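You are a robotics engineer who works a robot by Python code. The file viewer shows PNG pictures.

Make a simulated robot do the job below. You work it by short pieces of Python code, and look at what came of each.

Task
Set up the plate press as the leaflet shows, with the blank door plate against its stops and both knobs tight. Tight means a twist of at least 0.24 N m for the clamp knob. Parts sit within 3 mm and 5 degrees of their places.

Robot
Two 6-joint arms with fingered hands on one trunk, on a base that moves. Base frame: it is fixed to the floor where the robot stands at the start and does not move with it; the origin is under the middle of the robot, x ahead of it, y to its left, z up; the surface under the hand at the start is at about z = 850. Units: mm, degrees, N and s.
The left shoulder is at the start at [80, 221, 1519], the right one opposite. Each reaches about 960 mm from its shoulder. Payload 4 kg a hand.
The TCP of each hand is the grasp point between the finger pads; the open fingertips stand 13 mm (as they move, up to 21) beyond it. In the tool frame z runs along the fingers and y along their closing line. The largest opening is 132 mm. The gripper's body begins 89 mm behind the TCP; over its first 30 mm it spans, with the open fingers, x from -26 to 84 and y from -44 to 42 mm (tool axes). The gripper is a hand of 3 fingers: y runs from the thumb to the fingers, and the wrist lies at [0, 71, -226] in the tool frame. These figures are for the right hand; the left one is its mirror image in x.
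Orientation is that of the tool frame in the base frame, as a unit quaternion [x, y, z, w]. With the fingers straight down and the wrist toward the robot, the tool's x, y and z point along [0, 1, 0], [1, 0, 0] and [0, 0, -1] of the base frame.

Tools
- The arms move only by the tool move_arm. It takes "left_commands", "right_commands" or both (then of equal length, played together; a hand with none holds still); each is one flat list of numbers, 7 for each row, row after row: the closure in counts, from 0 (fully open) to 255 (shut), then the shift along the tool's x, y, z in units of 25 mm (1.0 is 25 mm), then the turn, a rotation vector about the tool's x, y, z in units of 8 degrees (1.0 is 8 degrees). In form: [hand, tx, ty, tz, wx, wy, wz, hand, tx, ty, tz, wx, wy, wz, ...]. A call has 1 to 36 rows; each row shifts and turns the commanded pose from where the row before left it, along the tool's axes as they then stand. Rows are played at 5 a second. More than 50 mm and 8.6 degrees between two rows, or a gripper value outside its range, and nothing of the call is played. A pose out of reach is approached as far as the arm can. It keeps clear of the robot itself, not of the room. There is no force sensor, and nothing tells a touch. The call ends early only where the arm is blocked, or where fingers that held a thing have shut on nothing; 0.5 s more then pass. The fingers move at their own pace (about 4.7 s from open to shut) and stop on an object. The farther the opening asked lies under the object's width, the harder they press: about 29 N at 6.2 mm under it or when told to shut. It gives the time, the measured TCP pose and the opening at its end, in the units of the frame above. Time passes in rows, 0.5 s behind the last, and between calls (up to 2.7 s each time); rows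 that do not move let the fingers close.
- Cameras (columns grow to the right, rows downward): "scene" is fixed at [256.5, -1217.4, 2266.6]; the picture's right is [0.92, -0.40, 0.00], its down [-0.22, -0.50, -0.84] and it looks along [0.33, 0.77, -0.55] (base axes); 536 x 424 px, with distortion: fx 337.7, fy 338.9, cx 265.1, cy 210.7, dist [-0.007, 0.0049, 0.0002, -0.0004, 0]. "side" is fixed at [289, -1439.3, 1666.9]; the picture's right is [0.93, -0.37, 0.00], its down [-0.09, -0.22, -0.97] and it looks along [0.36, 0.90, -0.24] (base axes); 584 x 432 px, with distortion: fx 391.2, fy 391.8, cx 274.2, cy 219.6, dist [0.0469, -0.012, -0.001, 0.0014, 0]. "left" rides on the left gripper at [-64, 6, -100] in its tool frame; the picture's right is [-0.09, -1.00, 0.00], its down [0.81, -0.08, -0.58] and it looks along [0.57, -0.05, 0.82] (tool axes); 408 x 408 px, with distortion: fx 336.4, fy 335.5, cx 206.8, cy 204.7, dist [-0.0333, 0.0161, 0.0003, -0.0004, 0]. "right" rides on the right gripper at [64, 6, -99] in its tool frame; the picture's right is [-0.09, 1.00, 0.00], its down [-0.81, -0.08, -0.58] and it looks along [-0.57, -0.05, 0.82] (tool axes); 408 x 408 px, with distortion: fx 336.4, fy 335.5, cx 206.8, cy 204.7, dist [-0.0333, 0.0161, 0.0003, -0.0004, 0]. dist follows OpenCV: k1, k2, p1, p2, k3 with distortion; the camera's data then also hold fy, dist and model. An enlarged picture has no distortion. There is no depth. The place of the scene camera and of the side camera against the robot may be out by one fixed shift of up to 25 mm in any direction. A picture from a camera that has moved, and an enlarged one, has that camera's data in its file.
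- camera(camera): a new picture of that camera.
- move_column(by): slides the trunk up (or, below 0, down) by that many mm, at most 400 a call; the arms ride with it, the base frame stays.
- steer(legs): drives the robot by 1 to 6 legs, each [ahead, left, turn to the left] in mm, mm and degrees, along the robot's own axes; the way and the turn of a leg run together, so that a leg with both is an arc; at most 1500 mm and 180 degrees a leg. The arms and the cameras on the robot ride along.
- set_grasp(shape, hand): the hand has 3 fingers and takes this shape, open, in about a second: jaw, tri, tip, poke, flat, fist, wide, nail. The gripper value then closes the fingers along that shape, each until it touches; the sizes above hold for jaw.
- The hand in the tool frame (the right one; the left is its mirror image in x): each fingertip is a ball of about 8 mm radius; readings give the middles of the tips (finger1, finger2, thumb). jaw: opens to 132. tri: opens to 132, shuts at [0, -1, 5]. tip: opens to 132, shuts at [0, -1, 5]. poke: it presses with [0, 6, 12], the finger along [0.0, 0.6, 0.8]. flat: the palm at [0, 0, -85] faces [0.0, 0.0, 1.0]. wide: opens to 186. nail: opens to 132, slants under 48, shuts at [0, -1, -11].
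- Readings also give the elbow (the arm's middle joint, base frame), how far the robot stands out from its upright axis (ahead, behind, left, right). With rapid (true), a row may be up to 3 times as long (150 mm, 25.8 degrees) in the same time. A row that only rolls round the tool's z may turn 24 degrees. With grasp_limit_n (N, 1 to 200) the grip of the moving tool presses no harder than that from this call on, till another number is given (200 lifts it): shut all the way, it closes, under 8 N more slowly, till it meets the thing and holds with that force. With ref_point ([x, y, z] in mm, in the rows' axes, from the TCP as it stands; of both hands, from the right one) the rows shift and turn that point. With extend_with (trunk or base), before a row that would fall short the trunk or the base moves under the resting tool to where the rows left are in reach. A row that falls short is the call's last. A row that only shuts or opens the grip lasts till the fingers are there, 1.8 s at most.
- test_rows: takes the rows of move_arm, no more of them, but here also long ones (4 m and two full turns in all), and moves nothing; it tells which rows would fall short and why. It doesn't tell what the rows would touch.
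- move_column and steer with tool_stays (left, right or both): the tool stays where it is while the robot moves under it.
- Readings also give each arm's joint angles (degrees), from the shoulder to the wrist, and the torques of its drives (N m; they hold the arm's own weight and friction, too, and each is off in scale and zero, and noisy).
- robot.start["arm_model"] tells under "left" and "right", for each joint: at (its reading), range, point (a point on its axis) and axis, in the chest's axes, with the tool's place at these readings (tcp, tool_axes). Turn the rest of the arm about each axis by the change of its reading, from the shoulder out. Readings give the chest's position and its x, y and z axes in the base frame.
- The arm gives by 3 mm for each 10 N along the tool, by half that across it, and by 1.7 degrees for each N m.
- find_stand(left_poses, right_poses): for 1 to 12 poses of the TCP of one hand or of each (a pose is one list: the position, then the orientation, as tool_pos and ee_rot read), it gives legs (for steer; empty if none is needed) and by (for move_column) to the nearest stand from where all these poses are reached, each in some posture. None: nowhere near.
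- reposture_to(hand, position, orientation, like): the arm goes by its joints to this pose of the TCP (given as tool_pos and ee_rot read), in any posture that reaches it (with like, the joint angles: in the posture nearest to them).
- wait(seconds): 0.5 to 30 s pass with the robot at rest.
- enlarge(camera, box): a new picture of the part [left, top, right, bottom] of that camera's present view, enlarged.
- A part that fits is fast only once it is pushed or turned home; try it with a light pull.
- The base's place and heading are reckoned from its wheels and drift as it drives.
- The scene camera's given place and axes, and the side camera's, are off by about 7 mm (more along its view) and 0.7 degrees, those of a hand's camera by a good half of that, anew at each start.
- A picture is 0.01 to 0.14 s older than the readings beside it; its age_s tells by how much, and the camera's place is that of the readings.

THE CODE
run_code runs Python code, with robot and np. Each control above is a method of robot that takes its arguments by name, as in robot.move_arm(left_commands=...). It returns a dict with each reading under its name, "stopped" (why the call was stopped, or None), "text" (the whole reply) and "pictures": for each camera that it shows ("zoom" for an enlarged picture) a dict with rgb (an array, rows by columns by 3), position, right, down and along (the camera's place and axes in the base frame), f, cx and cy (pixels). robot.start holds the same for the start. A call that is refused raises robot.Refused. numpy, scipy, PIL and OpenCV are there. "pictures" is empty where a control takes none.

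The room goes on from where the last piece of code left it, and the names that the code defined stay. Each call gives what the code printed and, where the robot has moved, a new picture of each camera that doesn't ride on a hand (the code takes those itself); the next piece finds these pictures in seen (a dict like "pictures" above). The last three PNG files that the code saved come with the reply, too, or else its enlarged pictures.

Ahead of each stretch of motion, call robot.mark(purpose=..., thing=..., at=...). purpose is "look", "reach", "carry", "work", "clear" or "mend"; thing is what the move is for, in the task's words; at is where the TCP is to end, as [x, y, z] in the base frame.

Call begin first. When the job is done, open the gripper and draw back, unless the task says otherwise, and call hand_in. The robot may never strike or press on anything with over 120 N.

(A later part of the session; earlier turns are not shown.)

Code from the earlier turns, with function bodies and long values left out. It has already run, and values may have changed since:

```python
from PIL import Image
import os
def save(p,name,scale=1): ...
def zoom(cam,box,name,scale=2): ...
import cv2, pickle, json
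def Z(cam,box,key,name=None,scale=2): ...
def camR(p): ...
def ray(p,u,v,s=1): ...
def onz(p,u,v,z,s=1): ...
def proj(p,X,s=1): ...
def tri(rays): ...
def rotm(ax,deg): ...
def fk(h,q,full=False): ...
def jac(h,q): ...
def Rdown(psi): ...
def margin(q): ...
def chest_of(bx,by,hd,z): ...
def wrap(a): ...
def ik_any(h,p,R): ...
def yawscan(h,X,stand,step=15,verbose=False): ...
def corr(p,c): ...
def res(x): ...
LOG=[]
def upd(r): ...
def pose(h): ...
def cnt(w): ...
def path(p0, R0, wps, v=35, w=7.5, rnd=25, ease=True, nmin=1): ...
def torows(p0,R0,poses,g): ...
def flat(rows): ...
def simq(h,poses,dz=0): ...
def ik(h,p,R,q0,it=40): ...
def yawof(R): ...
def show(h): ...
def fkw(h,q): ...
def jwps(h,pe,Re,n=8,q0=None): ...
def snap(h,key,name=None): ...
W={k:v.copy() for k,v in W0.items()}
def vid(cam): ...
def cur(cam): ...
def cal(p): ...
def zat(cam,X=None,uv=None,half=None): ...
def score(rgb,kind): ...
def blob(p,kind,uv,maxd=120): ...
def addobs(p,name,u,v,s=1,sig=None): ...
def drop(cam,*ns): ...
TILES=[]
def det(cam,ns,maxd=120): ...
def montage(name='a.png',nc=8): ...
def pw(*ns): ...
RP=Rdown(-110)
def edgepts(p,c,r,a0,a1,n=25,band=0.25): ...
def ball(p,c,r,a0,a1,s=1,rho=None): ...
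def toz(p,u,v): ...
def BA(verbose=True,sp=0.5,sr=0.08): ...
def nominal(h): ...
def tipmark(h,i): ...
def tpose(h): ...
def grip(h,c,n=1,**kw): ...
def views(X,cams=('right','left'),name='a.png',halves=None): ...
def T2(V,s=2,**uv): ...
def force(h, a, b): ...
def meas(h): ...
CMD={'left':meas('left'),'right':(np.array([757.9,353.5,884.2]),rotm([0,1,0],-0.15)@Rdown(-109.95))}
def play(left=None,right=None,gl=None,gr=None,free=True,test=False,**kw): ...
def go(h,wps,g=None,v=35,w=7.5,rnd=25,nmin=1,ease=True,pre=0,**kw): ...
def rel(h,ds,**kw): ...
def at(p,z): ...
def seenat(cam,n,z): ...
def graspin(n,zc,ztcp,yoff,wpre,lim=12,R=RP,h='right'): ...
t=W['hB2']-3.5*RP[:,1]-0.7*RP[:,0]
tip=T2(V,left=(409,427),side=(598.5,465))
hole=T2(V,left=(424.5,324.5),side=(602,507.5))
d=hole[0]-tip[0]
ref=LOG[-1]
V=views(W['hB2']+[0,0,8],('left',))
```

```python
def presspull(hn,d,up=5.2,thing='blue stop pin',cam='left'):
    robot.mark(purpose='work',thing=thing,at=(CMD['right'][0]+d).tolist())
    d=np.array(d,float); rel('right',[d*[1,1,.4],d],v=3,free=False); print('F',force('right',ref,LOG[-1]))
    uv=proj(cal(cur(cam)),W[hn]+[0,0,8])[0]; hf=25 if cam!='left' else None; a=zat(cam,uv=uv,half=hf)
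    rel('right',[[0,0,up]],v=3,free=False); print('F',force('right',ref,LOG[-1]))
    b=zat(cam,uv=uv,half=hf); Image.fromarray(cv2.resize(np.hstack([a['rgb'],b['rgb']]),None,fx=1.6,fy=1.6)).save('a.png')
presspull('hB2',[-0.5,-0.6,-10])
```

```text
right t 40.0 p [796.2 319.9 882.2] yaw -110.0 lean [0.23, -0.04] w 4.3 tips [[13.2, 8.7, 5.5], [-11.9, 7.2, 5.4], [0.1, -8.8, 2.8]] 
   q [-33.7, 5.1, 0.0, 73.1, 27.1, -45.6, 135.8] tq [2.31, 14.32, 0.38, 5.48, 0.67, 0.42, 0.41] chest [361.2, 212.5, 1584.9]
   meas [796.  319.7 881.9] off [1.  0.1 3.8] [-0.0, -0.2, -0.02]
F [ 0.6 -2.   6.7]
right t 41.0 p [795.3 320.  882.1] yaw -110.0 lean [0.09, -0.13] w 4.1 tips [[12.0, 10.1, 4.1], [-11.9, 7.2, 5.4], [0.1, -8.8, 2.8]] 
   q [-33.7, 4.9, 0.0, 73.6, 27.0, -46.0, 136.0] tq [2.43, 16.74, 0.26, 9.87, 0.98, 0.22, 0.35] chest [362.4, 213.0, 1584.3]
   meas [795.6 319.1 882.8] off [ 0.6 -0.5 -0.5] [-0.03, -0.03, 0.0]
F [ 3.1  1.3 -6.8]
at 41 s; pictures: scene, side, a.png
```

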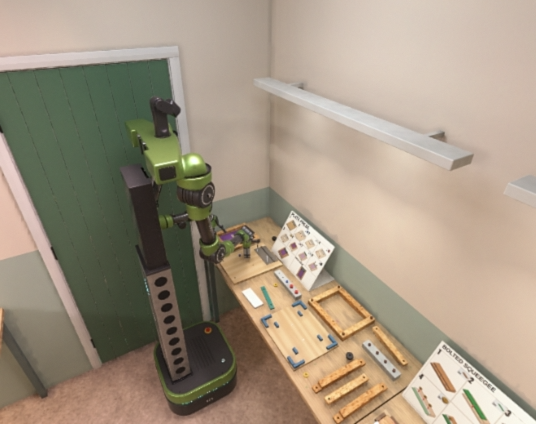

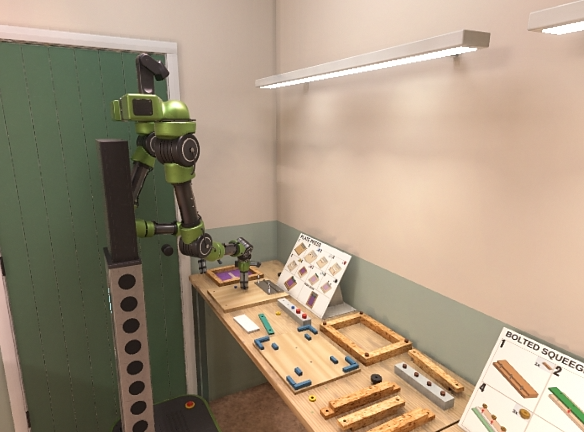

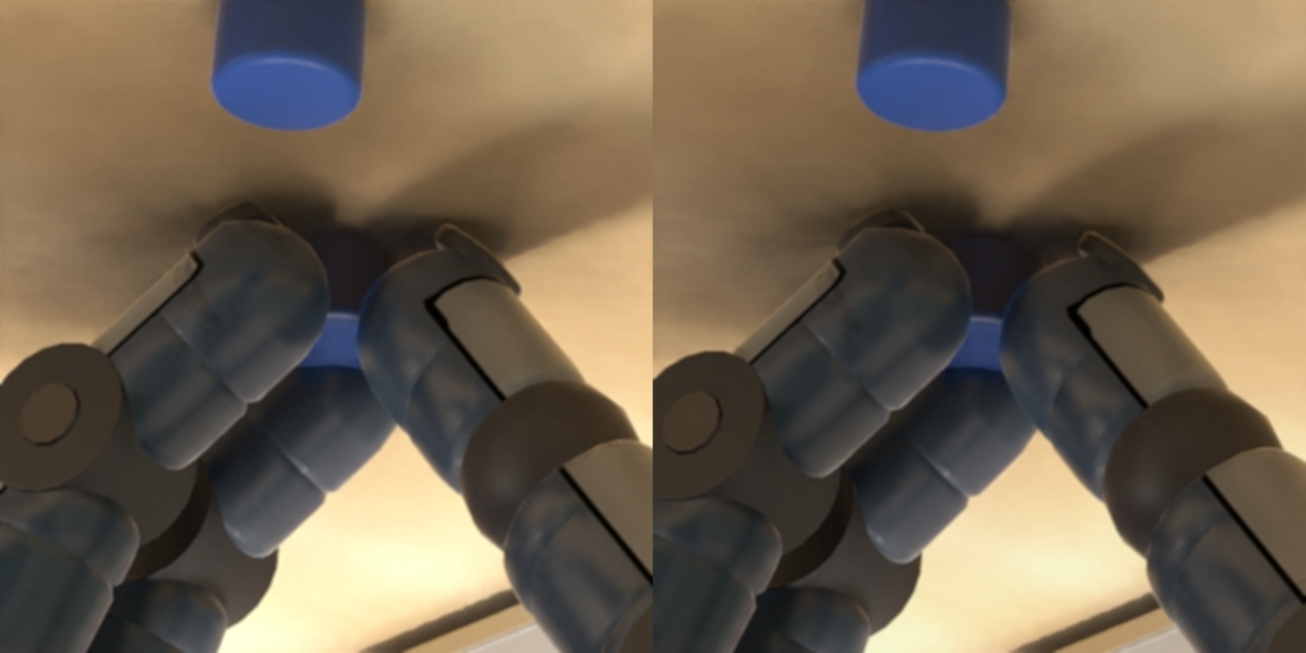

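```python
t=W['b3c']-3*RP[:,1]+0.5*RP[:,0]
robot.mark(purpose='reach',thing='blue stop pin',at=at(t,893).tolist())
go('right',[(at(CMD['right'][0],935),None),(at(t,938),RP),(at(t,907),RP)],g=cnt(22),v=[18,40,15],pre=1)
det('right',['b3c','r1c']); montage('c.png')
def circ(c,r,n=40): return np.array(c)+r*np.c_[np.cos(np.linspace(0,2*np.pi,n)),np.sin(np.linspace(0,2*np.pi,n)),np.zeros(n)]
def over(p,pts,s=2,im=None,col=(0,255,0),shift=(0,0)):
    if im is None: im=cv2.resize(p['rgb'],None,fx=s,fy=s,interpolation=cv2.INTER_CUBIC)
    for u in proj(cal(p),pts,s)+shift: cv2.circle(im,(int(round(u[0])),int(round(u[1]))),1,col,-1)
    return im
p=zat('left',W['hB2']+[0,0,2],half=40)
Image.fromarray(over(p,np.vstack([circ(W[n]+[0,0,z],7) for n in('hB1','hB2') for z in(0,9)]+[circ(W['hB3'],3.2)]),3)).save('a.png')
```

```text
right t 45.6 p [922.9  15.  906.5] yaw -109.9 lean [-0.07, 0.25] w 23.2 tips [[12.0, 18.5, 5.1], [-12.4, 18.9, 4.3], [-0.5, -21.0, 4.7]] 
   q [12.5, 10.7, 0.0, 70.3, 40.7, -74.9, 94.3] tq [2.85, 17.53, 0.01, 8.72, 0.69, 0.06, 0.2] chest [362.3, 212.7, 1584.4]
   meas [923.3  14.1 906.4] off [-0.3 -0.6 -0.6] [0.22, 0.04, 0.09]
at 46 s; pictures: scene, side, c.png, a.png
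```

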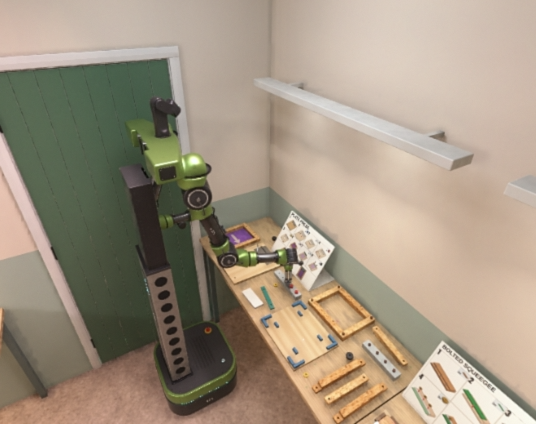

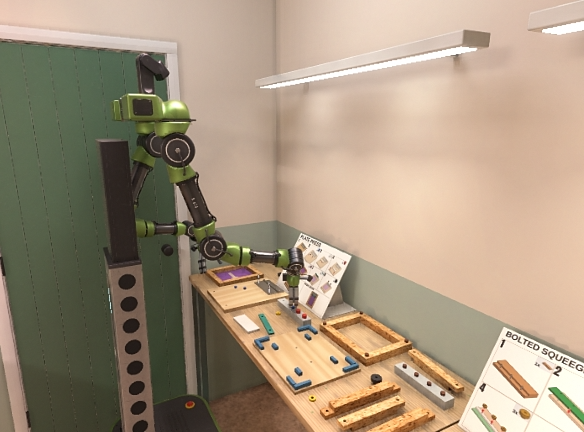

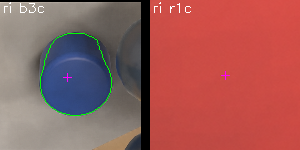

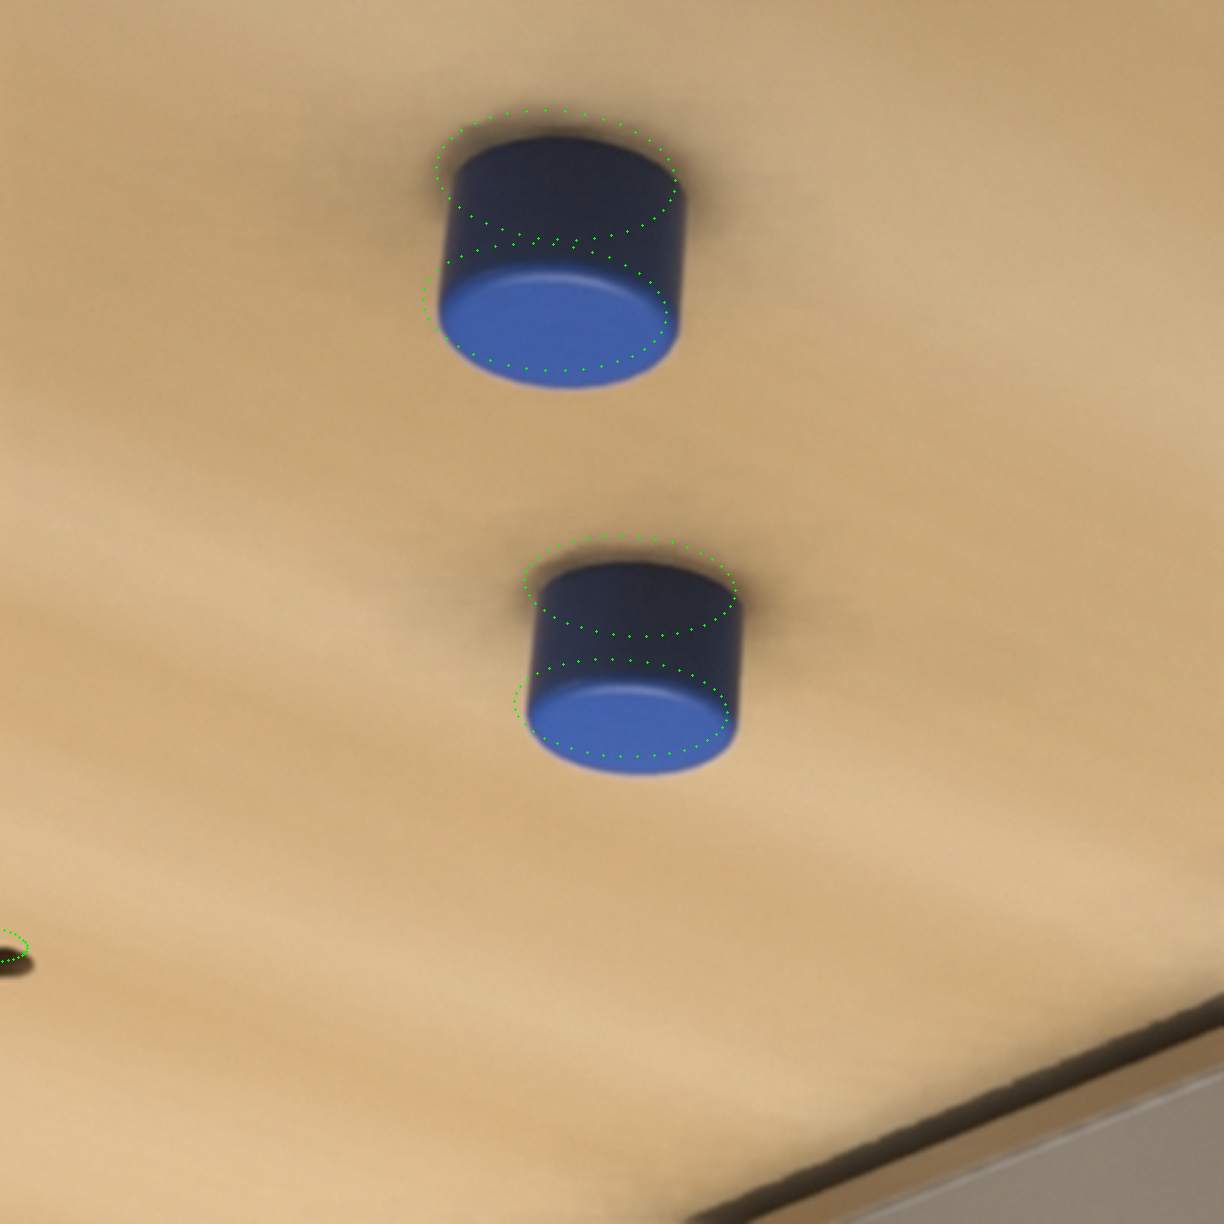

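```python
def topfit(n,ztop,rad,cam='right',arc=(-10,190)):
    X=at(W[n],ztop); p=zat(cam,X,half=60); uv=proj(cal(p),X)[0]; r=rad*p['f']/np.linalg.norm(X-cal(p)['position'])
    b=ball(p,uv,r,*arc); b=ball(p,b[0],b[1]*p['f'],*arc); Y=onz(cal(p),*b[0],ztop); print('top',Y,'r %.2f res %.2f'%(np.sin(b[1])*np.linalg.norm(Y-cal(p)['position']),b[2])); return Y
def graspin(X,ztcp,yoff,wpre,lim=12,xoff=0,h='right',c=255):
    tp,R=tpose(h); d=at(X-yoff*R[:,1]-xoff*R[:,0],ztcp)-tp; d[2]=ztcp-(tp[2]+CMD[h][0][2])/2; print('d',d)
    assert np.linalg.norm(d[:2])<6
    p,Rc=CMD[h]; ps=path(p,Rc,[(p+d*[1,1,.5],None),(p+d,None)],v=6); n=len(ps)
    play(**{h:ps+[ps[-1]],'g'+h[0]:[cnt(wpre)]*n+[c]},grasp_limit_n=lim,free=False)
X=topfit('b3c',888.5,7); print(seenat('right','b3c',884.5),W['b3c'],tpose('right')[0]); drop('right','b3c')
graspin(X,892.8,3,17,xoff=-0.3)
V=views(W['b3c'],('right','left'))
```

```text
top [923.2  10.  888.5] r 6.86 res 0.74
[921.9  10.6 884.5] [922.1  12.  884.5] [923.5  13.5 906.3]
d [  1.   -0.8 -13.7]
right t 48.2 p [924.3  15.  893.2] yaw -109.9 lean [-0.09, 0.13] w 6.0 tips [[12.0, 8.2, 5.4], [-11.8, 9.8, 5.3], [0.2, -10.1, 2.9]] 
   q [12.6, 11.7, 0.0, 66.8, 41.1, -73.0, 92.5] tq [2.88, 17.85, 1.03, 6.1, 0.59, 0.1, 0.24] chest [362.4, 213.8, 1584.2]
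   meas [924.7  13.6 893. ] off [ 0.2 -0.1 -0. ] [0.03, 0.09, -0.0]
at 48 s; pictures: scene, side, a.png, b.png
```

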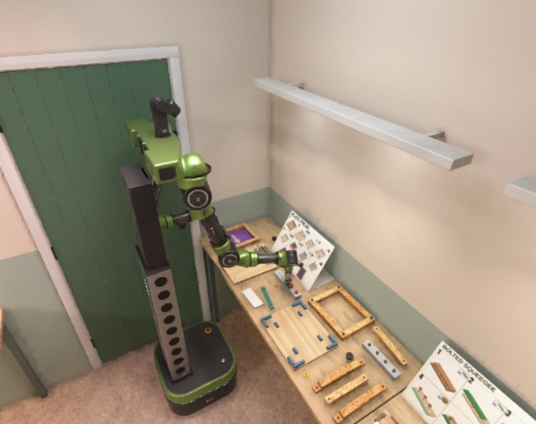

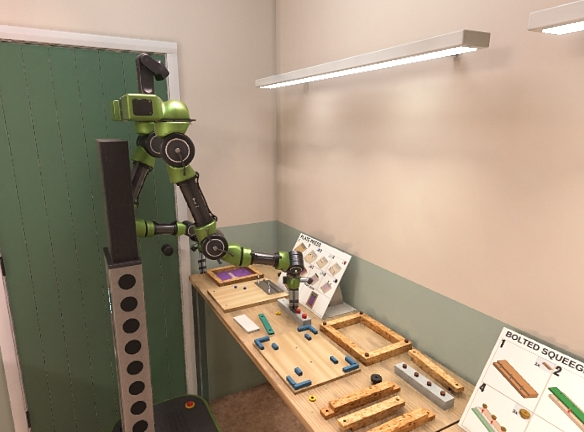

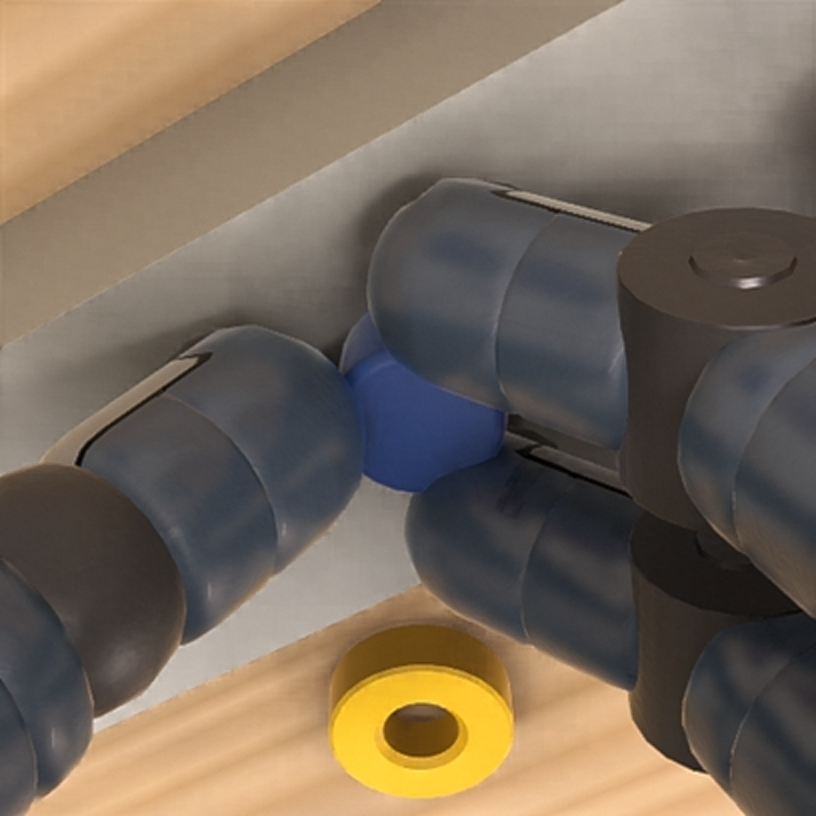

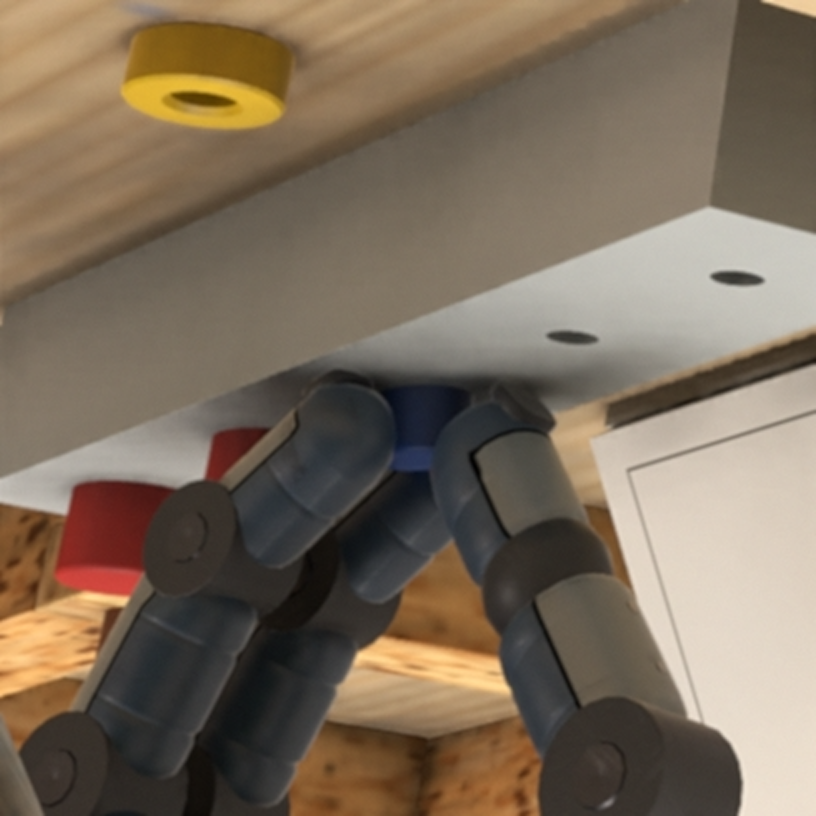

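```python
addobs(V['right'],'sp1',421.5,733,2); addobs(V['left'],'sp1',203,101.5,2); addobs(V['left'],'hoA',712,207,2); det('left',['hB3','hRL']); TILES.clear()
t=W['hB3']-3.5*RP[:,1]+0.5*RP[:,0]
robot.mark(purpose='carry',thing='blue stop pin',at=at(t,882).tolist())
go('right',[(at(CMD['right'][0],908),None),(at(CMD['right'][0],936),None),(at(t+[12,-25,0],930),None),(at(t,903),None)],v=[6,14,35,15],rnd=18)
V=views(W['hB3']+[0,0,10],('right','left','side'))
```

```text
right t 51.8 p [805.3 241.7 903.4] yaw -109.9 lean [0.02, 0.11] w 5.8 tips [[11.8, 7.7, 4.6], [-11.8, 9.8, 5.3], [0.2, -10.1, 2.9]] 
   q [-22.9, -1.6, 0.0, 84.6, 31.5, -55.1, 126.7] tq [2.06, 13.43, 0.25, 7.98, 0.58, 0.46, -0.08] chest [362.5, 215.0, 1584.6]
   meas [805.5 241.4 903.1] off [0.9 1.3 0.1] [0.02, 0.0, 0.0]
at 52 s; pictures: scene, side, a.png, b.png, c.png
```

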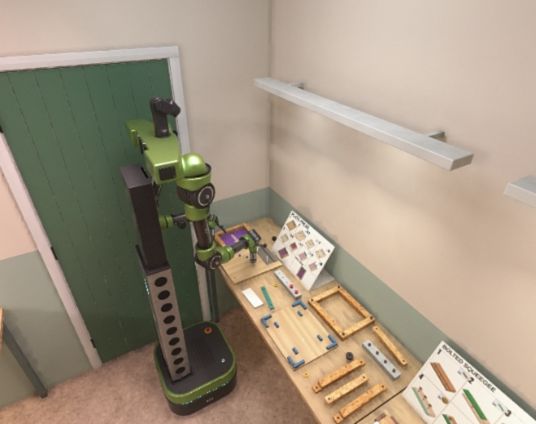

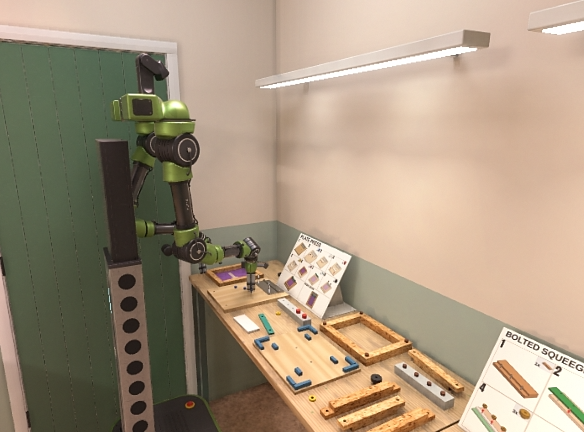

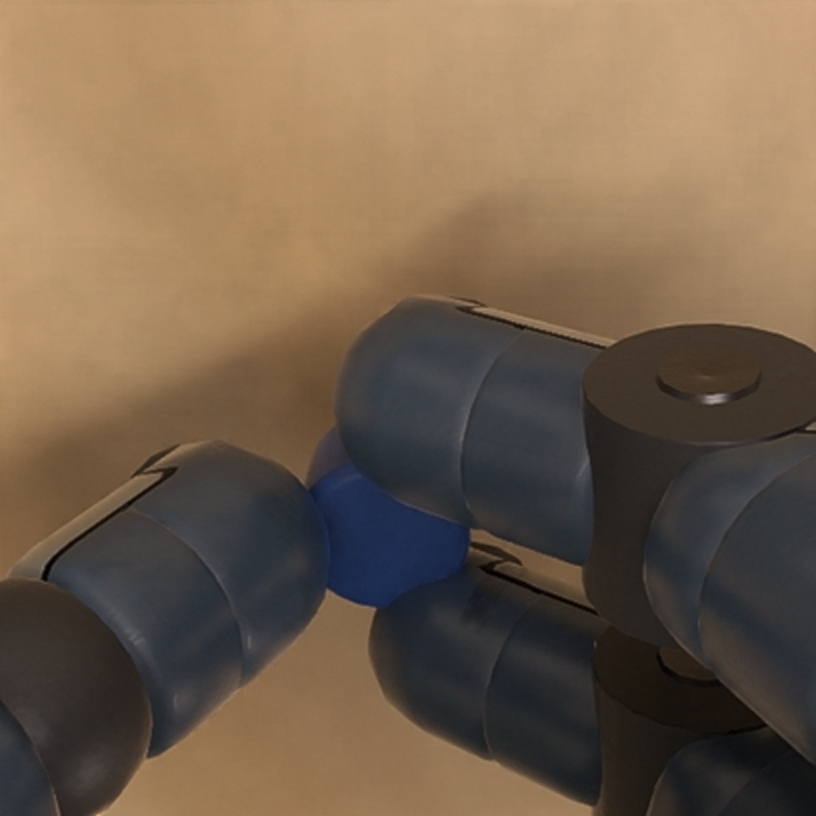

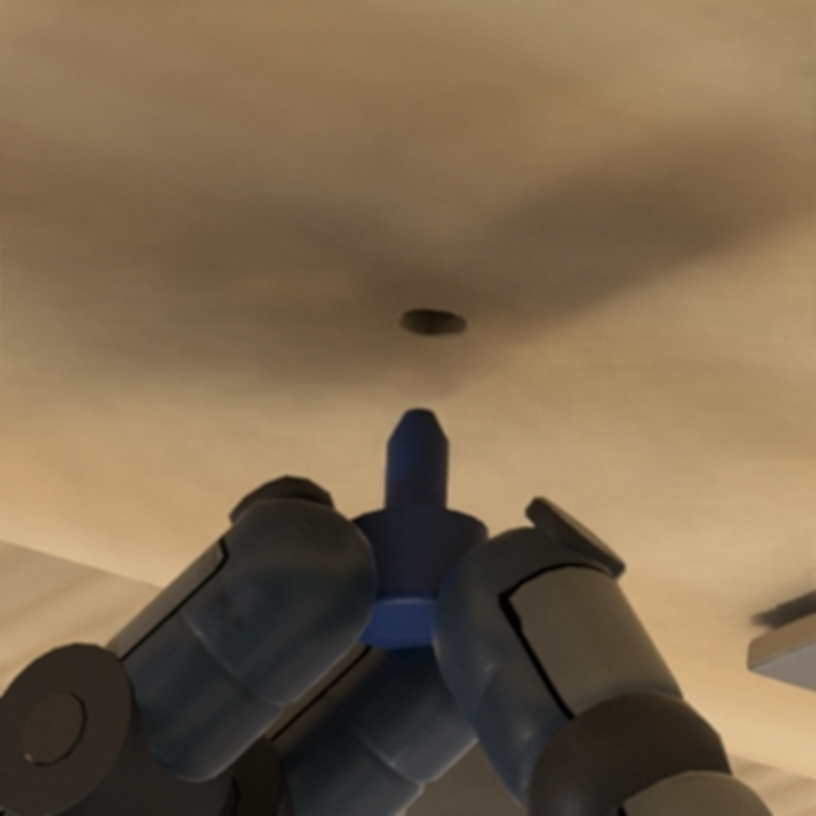

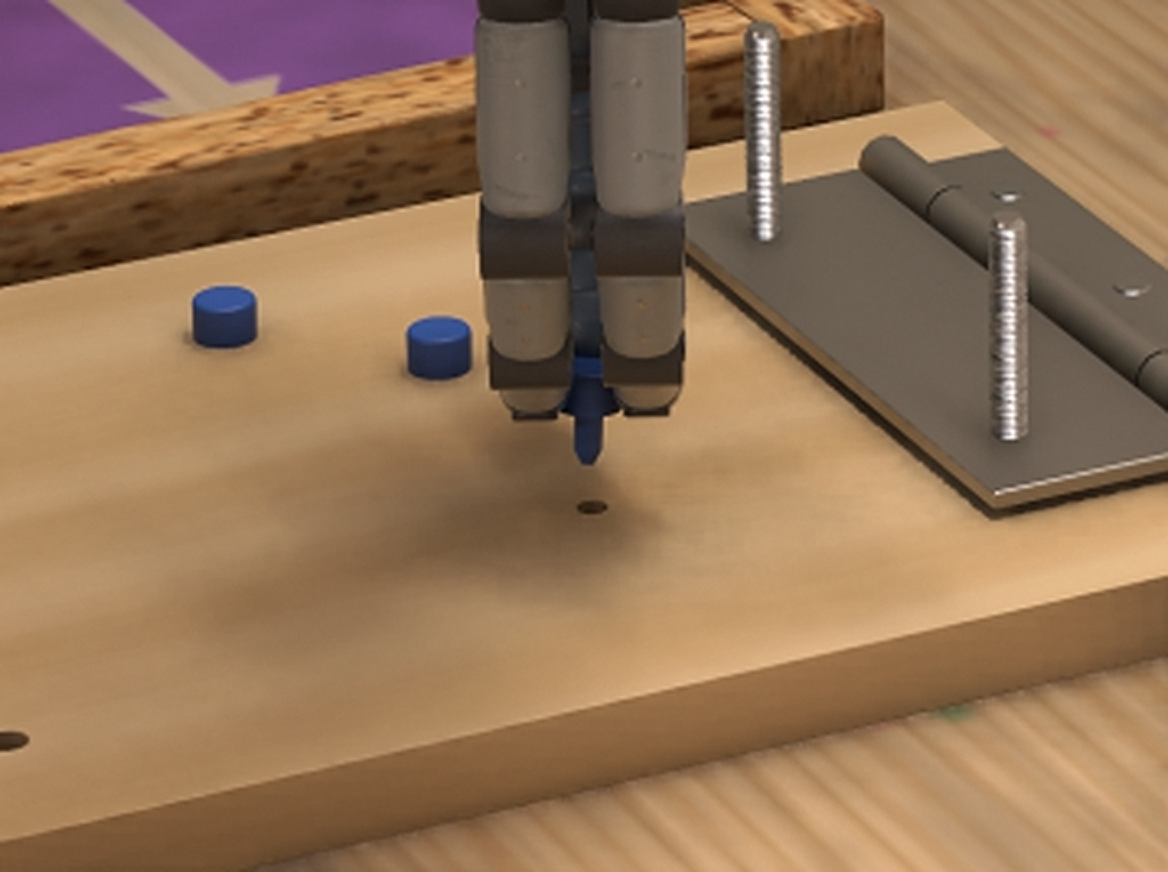

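```python
tip=T2(V,left=(419,416),side=(588,461)); hole=T2(V,left=(433,322),side=(592.5,507)); d=hole[0]-tip[0]; print(tip,hole,d)
assert np.linalg.norm(d[:2])<2.5
rel('right',[d*[1,1,.5],d+[0,0,-5]],v=4,free=False); ref=LOG[-1]
V=views(W['hB3']+[0,0,8],('left','side'))
```

```text
(array([802.9, 237.8, 878.4]), array([0.6, 0.6])) (array([803.4, 237.2, 868.4]), array([0.6, 0.6])) [  0.5  -0.7 -10.1]
right t 53.4 p [804.2 240.6 887.8] yaw -109.9 lean [-0.09, 0.13] w 5.7 tips [[11.8, 7.7, 4.6], [-11.8, 9.8, 5.3], [0.2, -10.1, 2.9]] 
   q [-22.8, -1.1, 0.0, 81.3, 32.6, -52.9, 124.8] tq [2.65, 12.69, 0.76, 8.32, 0.66, 0.46, 0.08] chest [362.6, 214.8, 1584.6]
   meas [805.  239.8 888.2] off [-0.4 -0.1  0.2] [0.06, 0.01, -0.01]
at 53 s; pictures: scene, side, a.png, b.png
```

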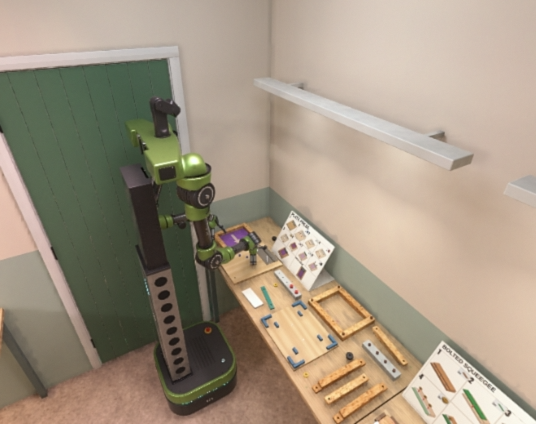

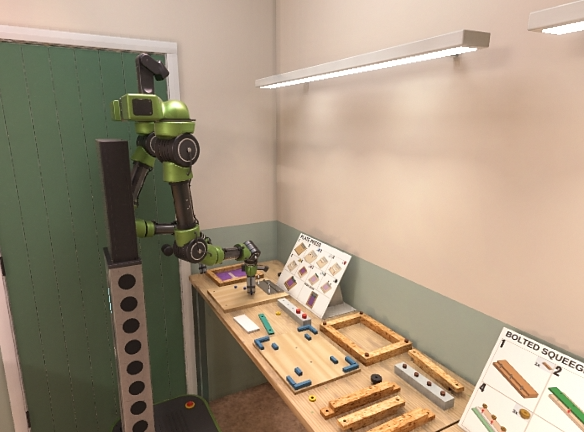

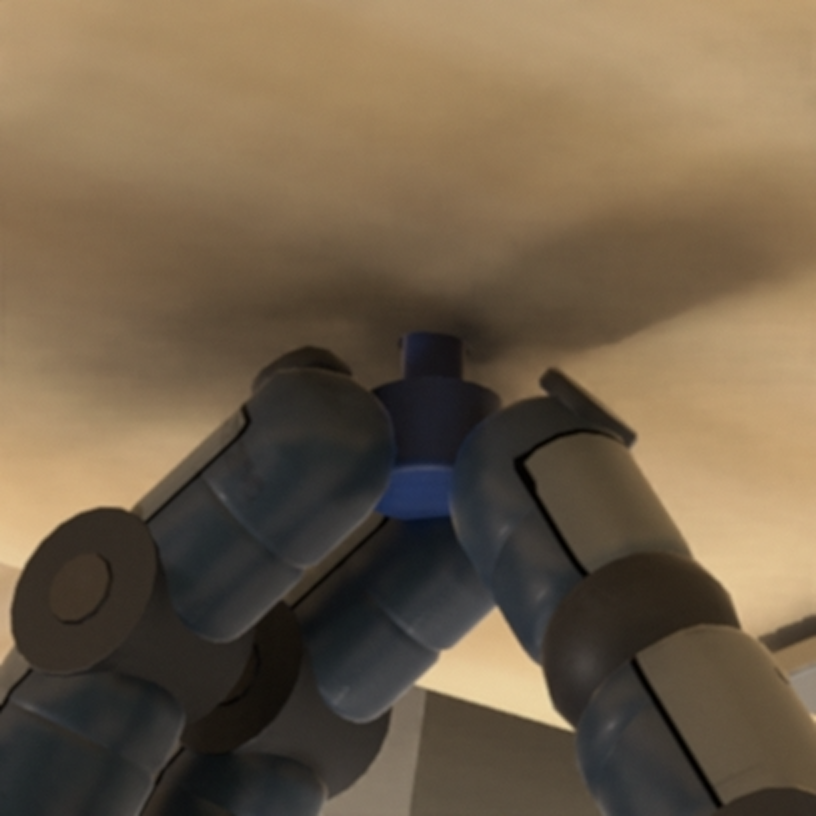

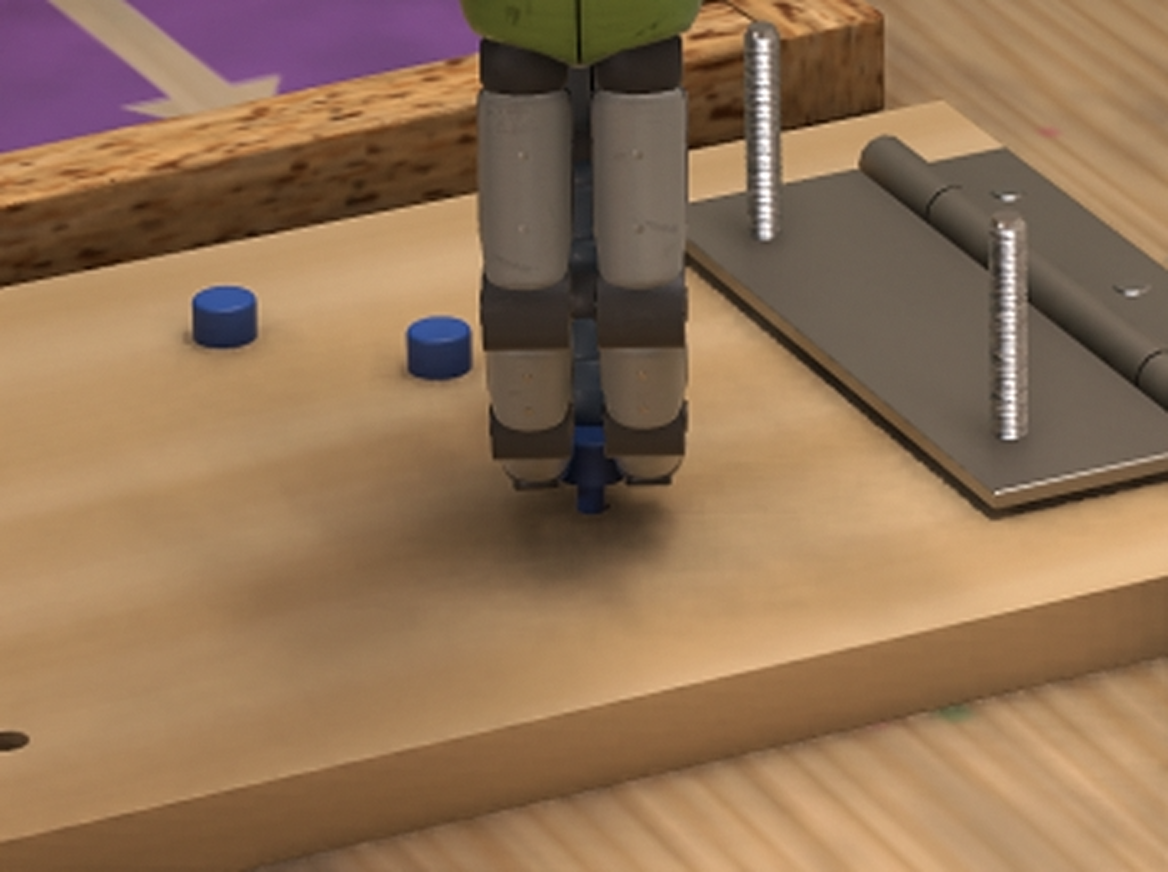

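```python
presspull('hB3',[0,0,-10],up=5.8)
pa=zat('side',[700,0,860],half=35); pb=zat('scene',[700,0,860],half=35); save(pa,'b.png',2); save(pb,'c.png',2)
```

```text
right t 54.8 p [804.7 240.7 881.2] yaw -109.9 lean [0.04, 0.23] w 6.1 tips [[11.8, 7.7, 4.6], [-11.8, 9.8, 5.3], [0.2, -10.1, 2.9]] 
   q [-22.8, -0.6, 0.0, 79.7, 33.1, -51.9, 123.9] tq [1.45, 11.91, 0.16, 5.06, 0.61, 0.56, 0.26] chest [360.6, 212.1, 1584.7]
   meas [805.4 239.4 881.7] off [-0.1 -0.5  3.7] [0.1, -0.06, -0.01]
F [-1.1 -3.1  9.6]
right t 55.8 p [805.  239.9 882.6] yaw -109.9 lean [-0.09, 0.13] w 5.6 tips [[11.8, 7.7, 4.6], [-11.8, 9.8, 5.3], [0.2, -10.1, 2.9]] 
   q [-22.8, -0.9, 0.0, 80.3, 32.9, -52.2, 124.3] tq [2.74, 14.0, 1.27, 8.82, 1.03, 0.55, 0.19] chest [363.1, 213.6, 1584.5]
   meas [805.7 239.8 882.8] off [ 0.2 -0.1 -0.9] [0.06, 0.06, 0.02]
F [ 0.4 -1.2 -2.1]
at 56 s; pictures: scene, side, a.png, b.png, c.png
```

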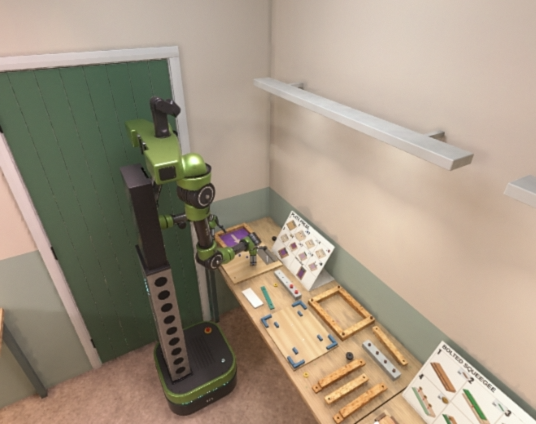

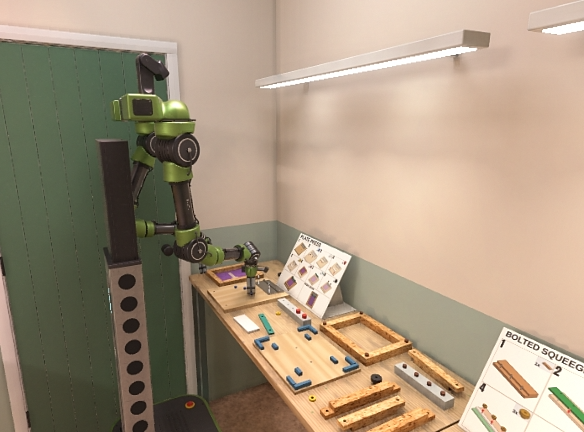

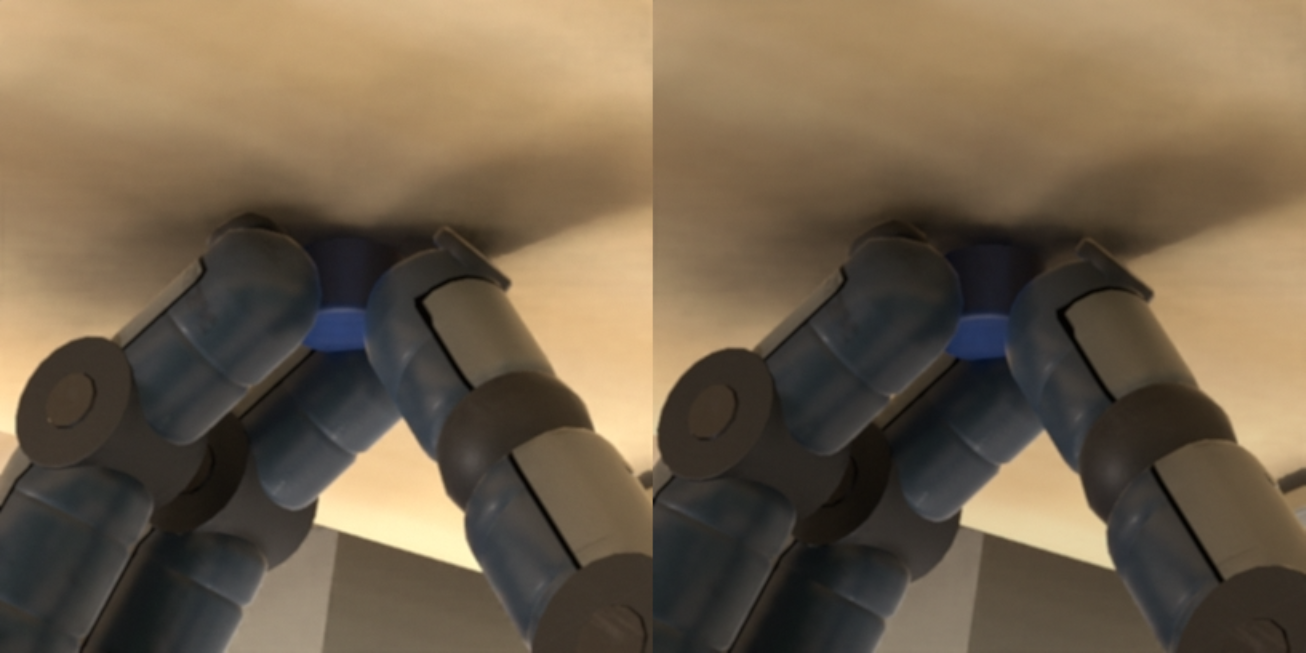

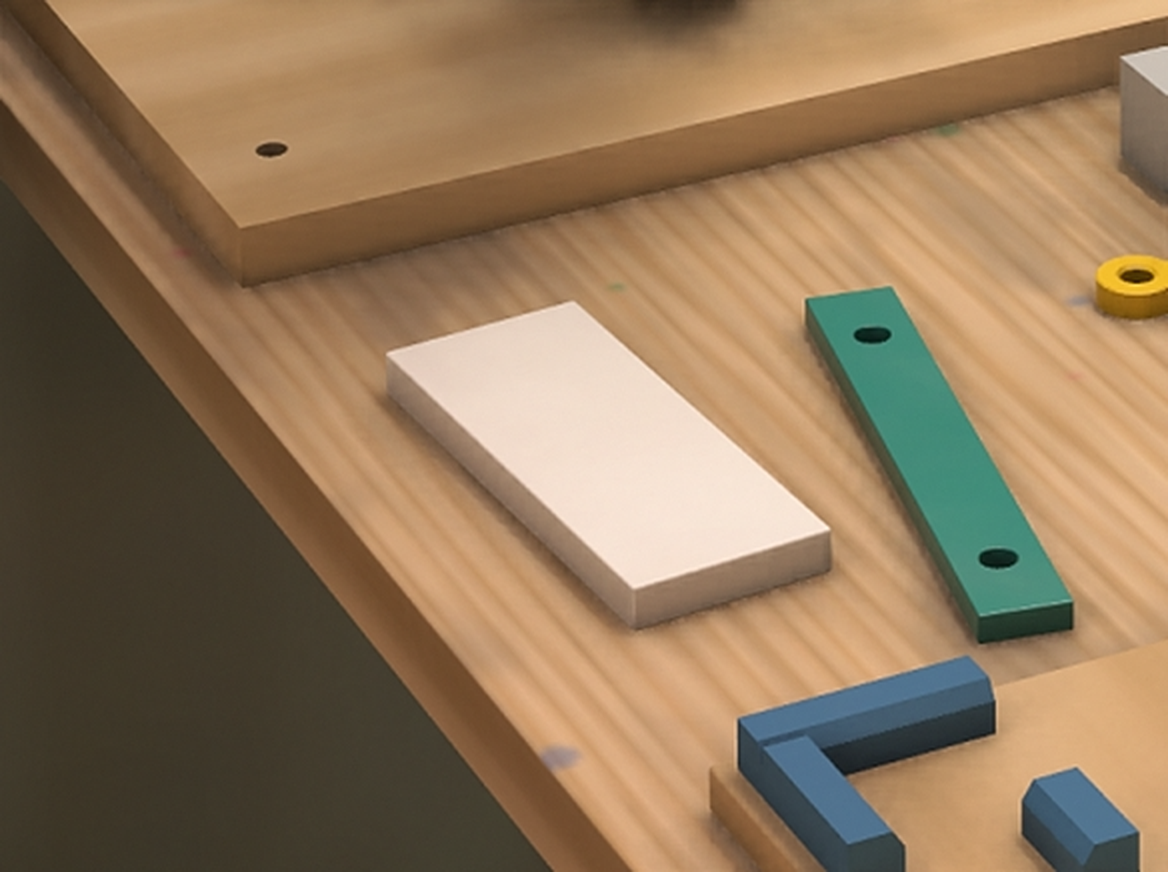

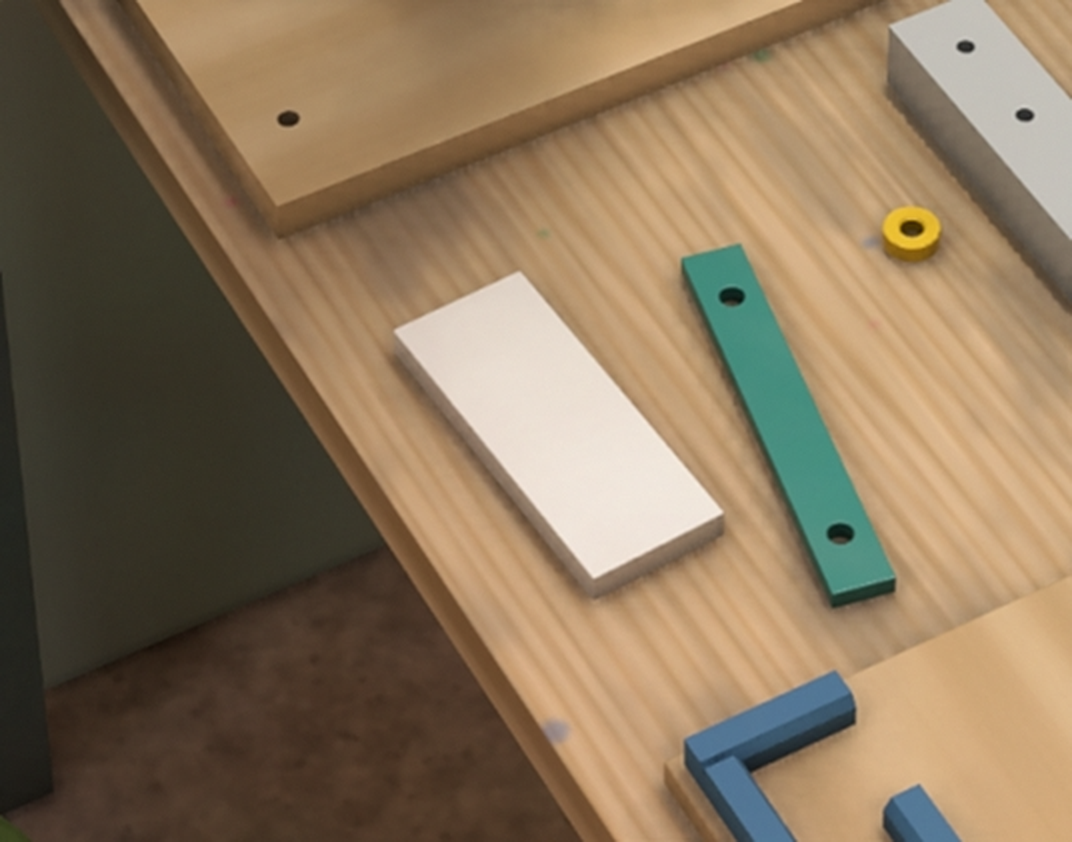

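```python
uv=proj(cal(cur('left')),W['hB3']+[0,0,8])[0]; a=zat('left',uv=uv)
rel('right',[[0,0,2.5]],v=3,free=False); print('F',force('right',ref,LOG[-1]))
b=zat('left',uv=uv); Image.fromarray(cv2.resize(np.hstack([a['rgb'],b['rgb']]),None,fx=1.6,fy=1.6)).save('a.png')
```

```text
right t 56.4 p [805.1 239.7 885. ] yaw -109.9 lean [-0.09, 0.13] w 6.8 tips [[11.8, 7.7, 4.6], [-12.1, 9.4, 3.5], [0.2, -10.1, 2.9]] 
   q [-22.8, -0.9, 0.0, 80.8, 32.7, -52.6, 124.5] tq [1.71, 13.69, 0.18, 9.15, 0.71, 0.07, 0.32] chest [362.9, 213.8, 1584.6]
   meas [806.2 240.  885.1] off [ 0.8  0.1 -1.1] [0.01, 0.07, -0.0]
F [ 2.4  1.6 -4.6]
at 56 s; pictures: scene, side, a.png
```

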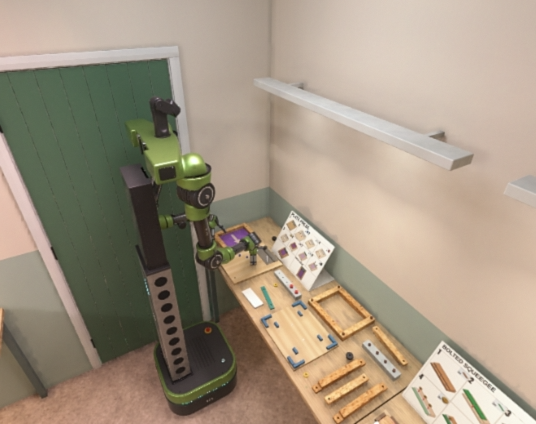

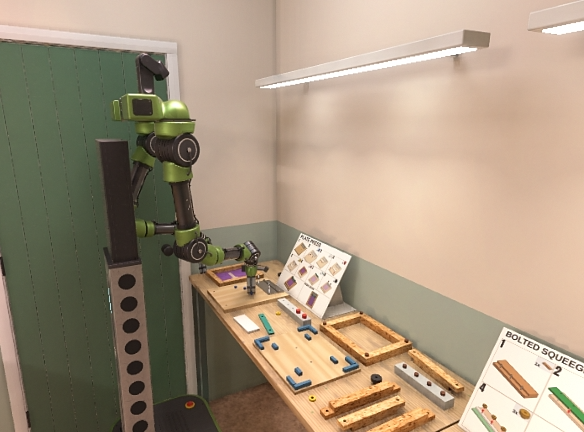

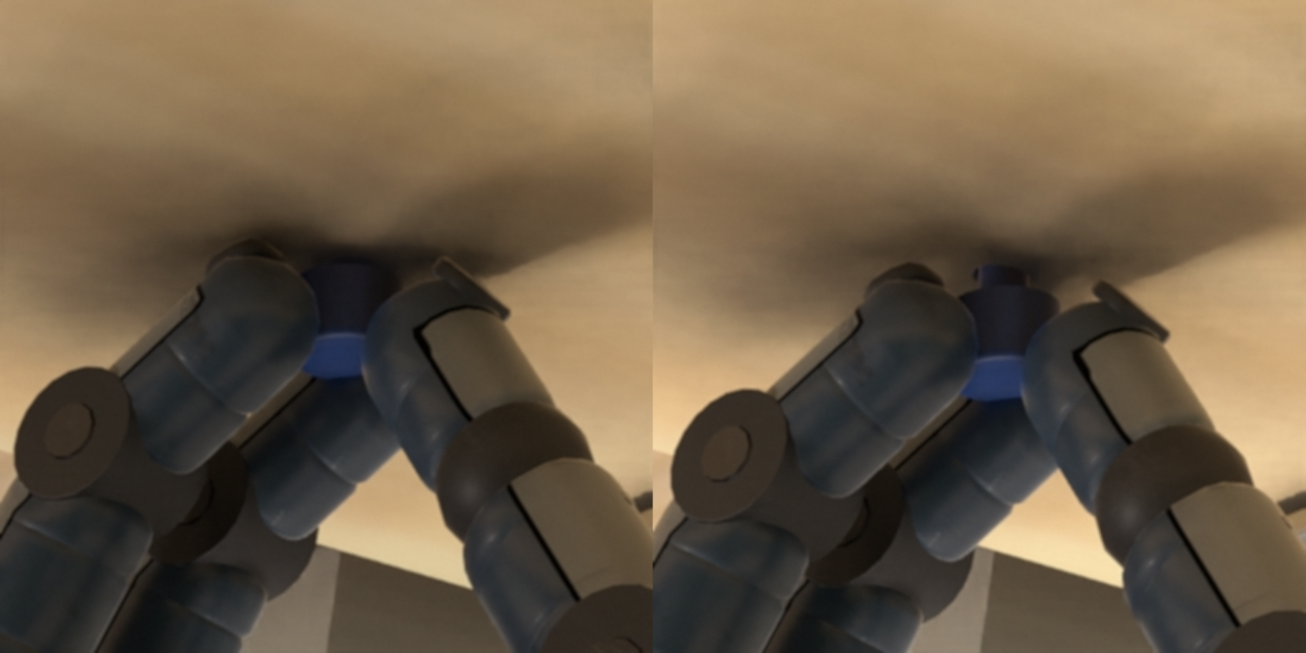

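```python
fs=sorted([f for f in os.listdir('.') if f.endswith('zoom.png')],key=lambda f:int(f.split('_')[0])); print(fs[-12:])
ims=[np.array(Image.open(f).convert('RGB')) for f in fs[-10:]]; ims=[i for i in ims if i.shape[0]==408]; print(len(ims))
def gray(i): return cv2.cvtColor(i,cv2.COLOR_RGB2GRAY).astype(np.float32)
base=ims[-1]; tpl=gray(base)[335:400,205:280]; out=[]
for i in ims:
    m=cv2.matchTemplate(gray(i),tpl,cv2.TM_CCOEFF_NORMED); _,mx,_,l=cv2.minMaxLoc(m); print(mx,l)
    M=np.float32([[4,0,-4*(175+l[0]-205)],[0,4,-4*(135+l[1]-335)]]); t=cv2.warpAffine(i,M,(340,520),flags=cv2.INTER_CUBIC); out.append(np.clip((t/255.)**0.6*300,0,255).astype(np.uint8))
Image.fromarray(np.hstack(out[1:])).save('a.png')
```

```text
[]
0
Traceback (most recent call last):
  File "code43", line 5, in <module>
    base=ims[-1]; tpl=gray(base)[335:400,205:280]; out=[]
         ~~~^^^^
IndexError: list index out of range
at 56 s; pictures: none, as the robot has not moved
```

```python
robot.mark(purpose='work',thing='blue stop pin',at=at(CMD['right'][0],881).tolist())
p,R=CMD['right']; ps=path(p,R,[(p+[-0.3,0,10],None)],v=5); ps+=path(*ps[-1],[(p+[-0.3,0,0],None)],v=4)
play(right=ps,free=False); ref=LOG[-1]
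IM=[b,zat('left',uv=uv)]
def strip(IM,tp=(335,400,205,280),org=(175,135)):
    gray=lambda i: cv2.cvtColor(i,cv2.COLOR_RGB2GRAY).astype(np.float32)
    tpl=gray(IM[0]['rgb'])[tp[0]:tp[1],tp[2]:tp[3]]; out=[]
    for q in IM:
        i=q['rgb']; m=cv2.matchTemplate(cv2.resize(gray(i),None,fx=4,fy=4),cv2.resize(tpl,None,fx=4,fy=4),cv2.TM_CCOEFF_NORMED); _,mx,_,l=cv2.minMaxLoc(m)
        M=np.float32([[4,0,-4*(org[0]-tp[2])-l[0]],[0,4,-4*(org[1]-tp[0])-l[1]]]); t=cv2.warpAffine(i,M,(340,520),flags=cv2.INTER_CUBIC); out.append(np.clip((t/255.)**0.6*330,0,255).astype(np.uint8))
    Image.fromarray(np.hstack(out)).save('a.png')
strip(IM)
```

```text
right t 58.8 p [804.7 239.4 885.3] yaw -109.9 lean [-0.09, 0.13] w 6.8 tips [[12.0, 7.5, 3.9], [-11.6, 8.4, 3.4], [-0.1, -11.0, 3.0]] 
   q [-22.7, -1.0, 0.0, 80.9, 32.8, -52.7, 124.5] tq [3.69, 14.45, 1.3, 8.13, 0.71, 0.37, 0.19] chest [363.0, 213.7, 1584.6]
   meas [805.8 239.6 885.3] off [ 0.7 -0.3 -0.9] [0.02, 0.09, 0.0]
at 59 s; pictures: scene, side, a.png
```

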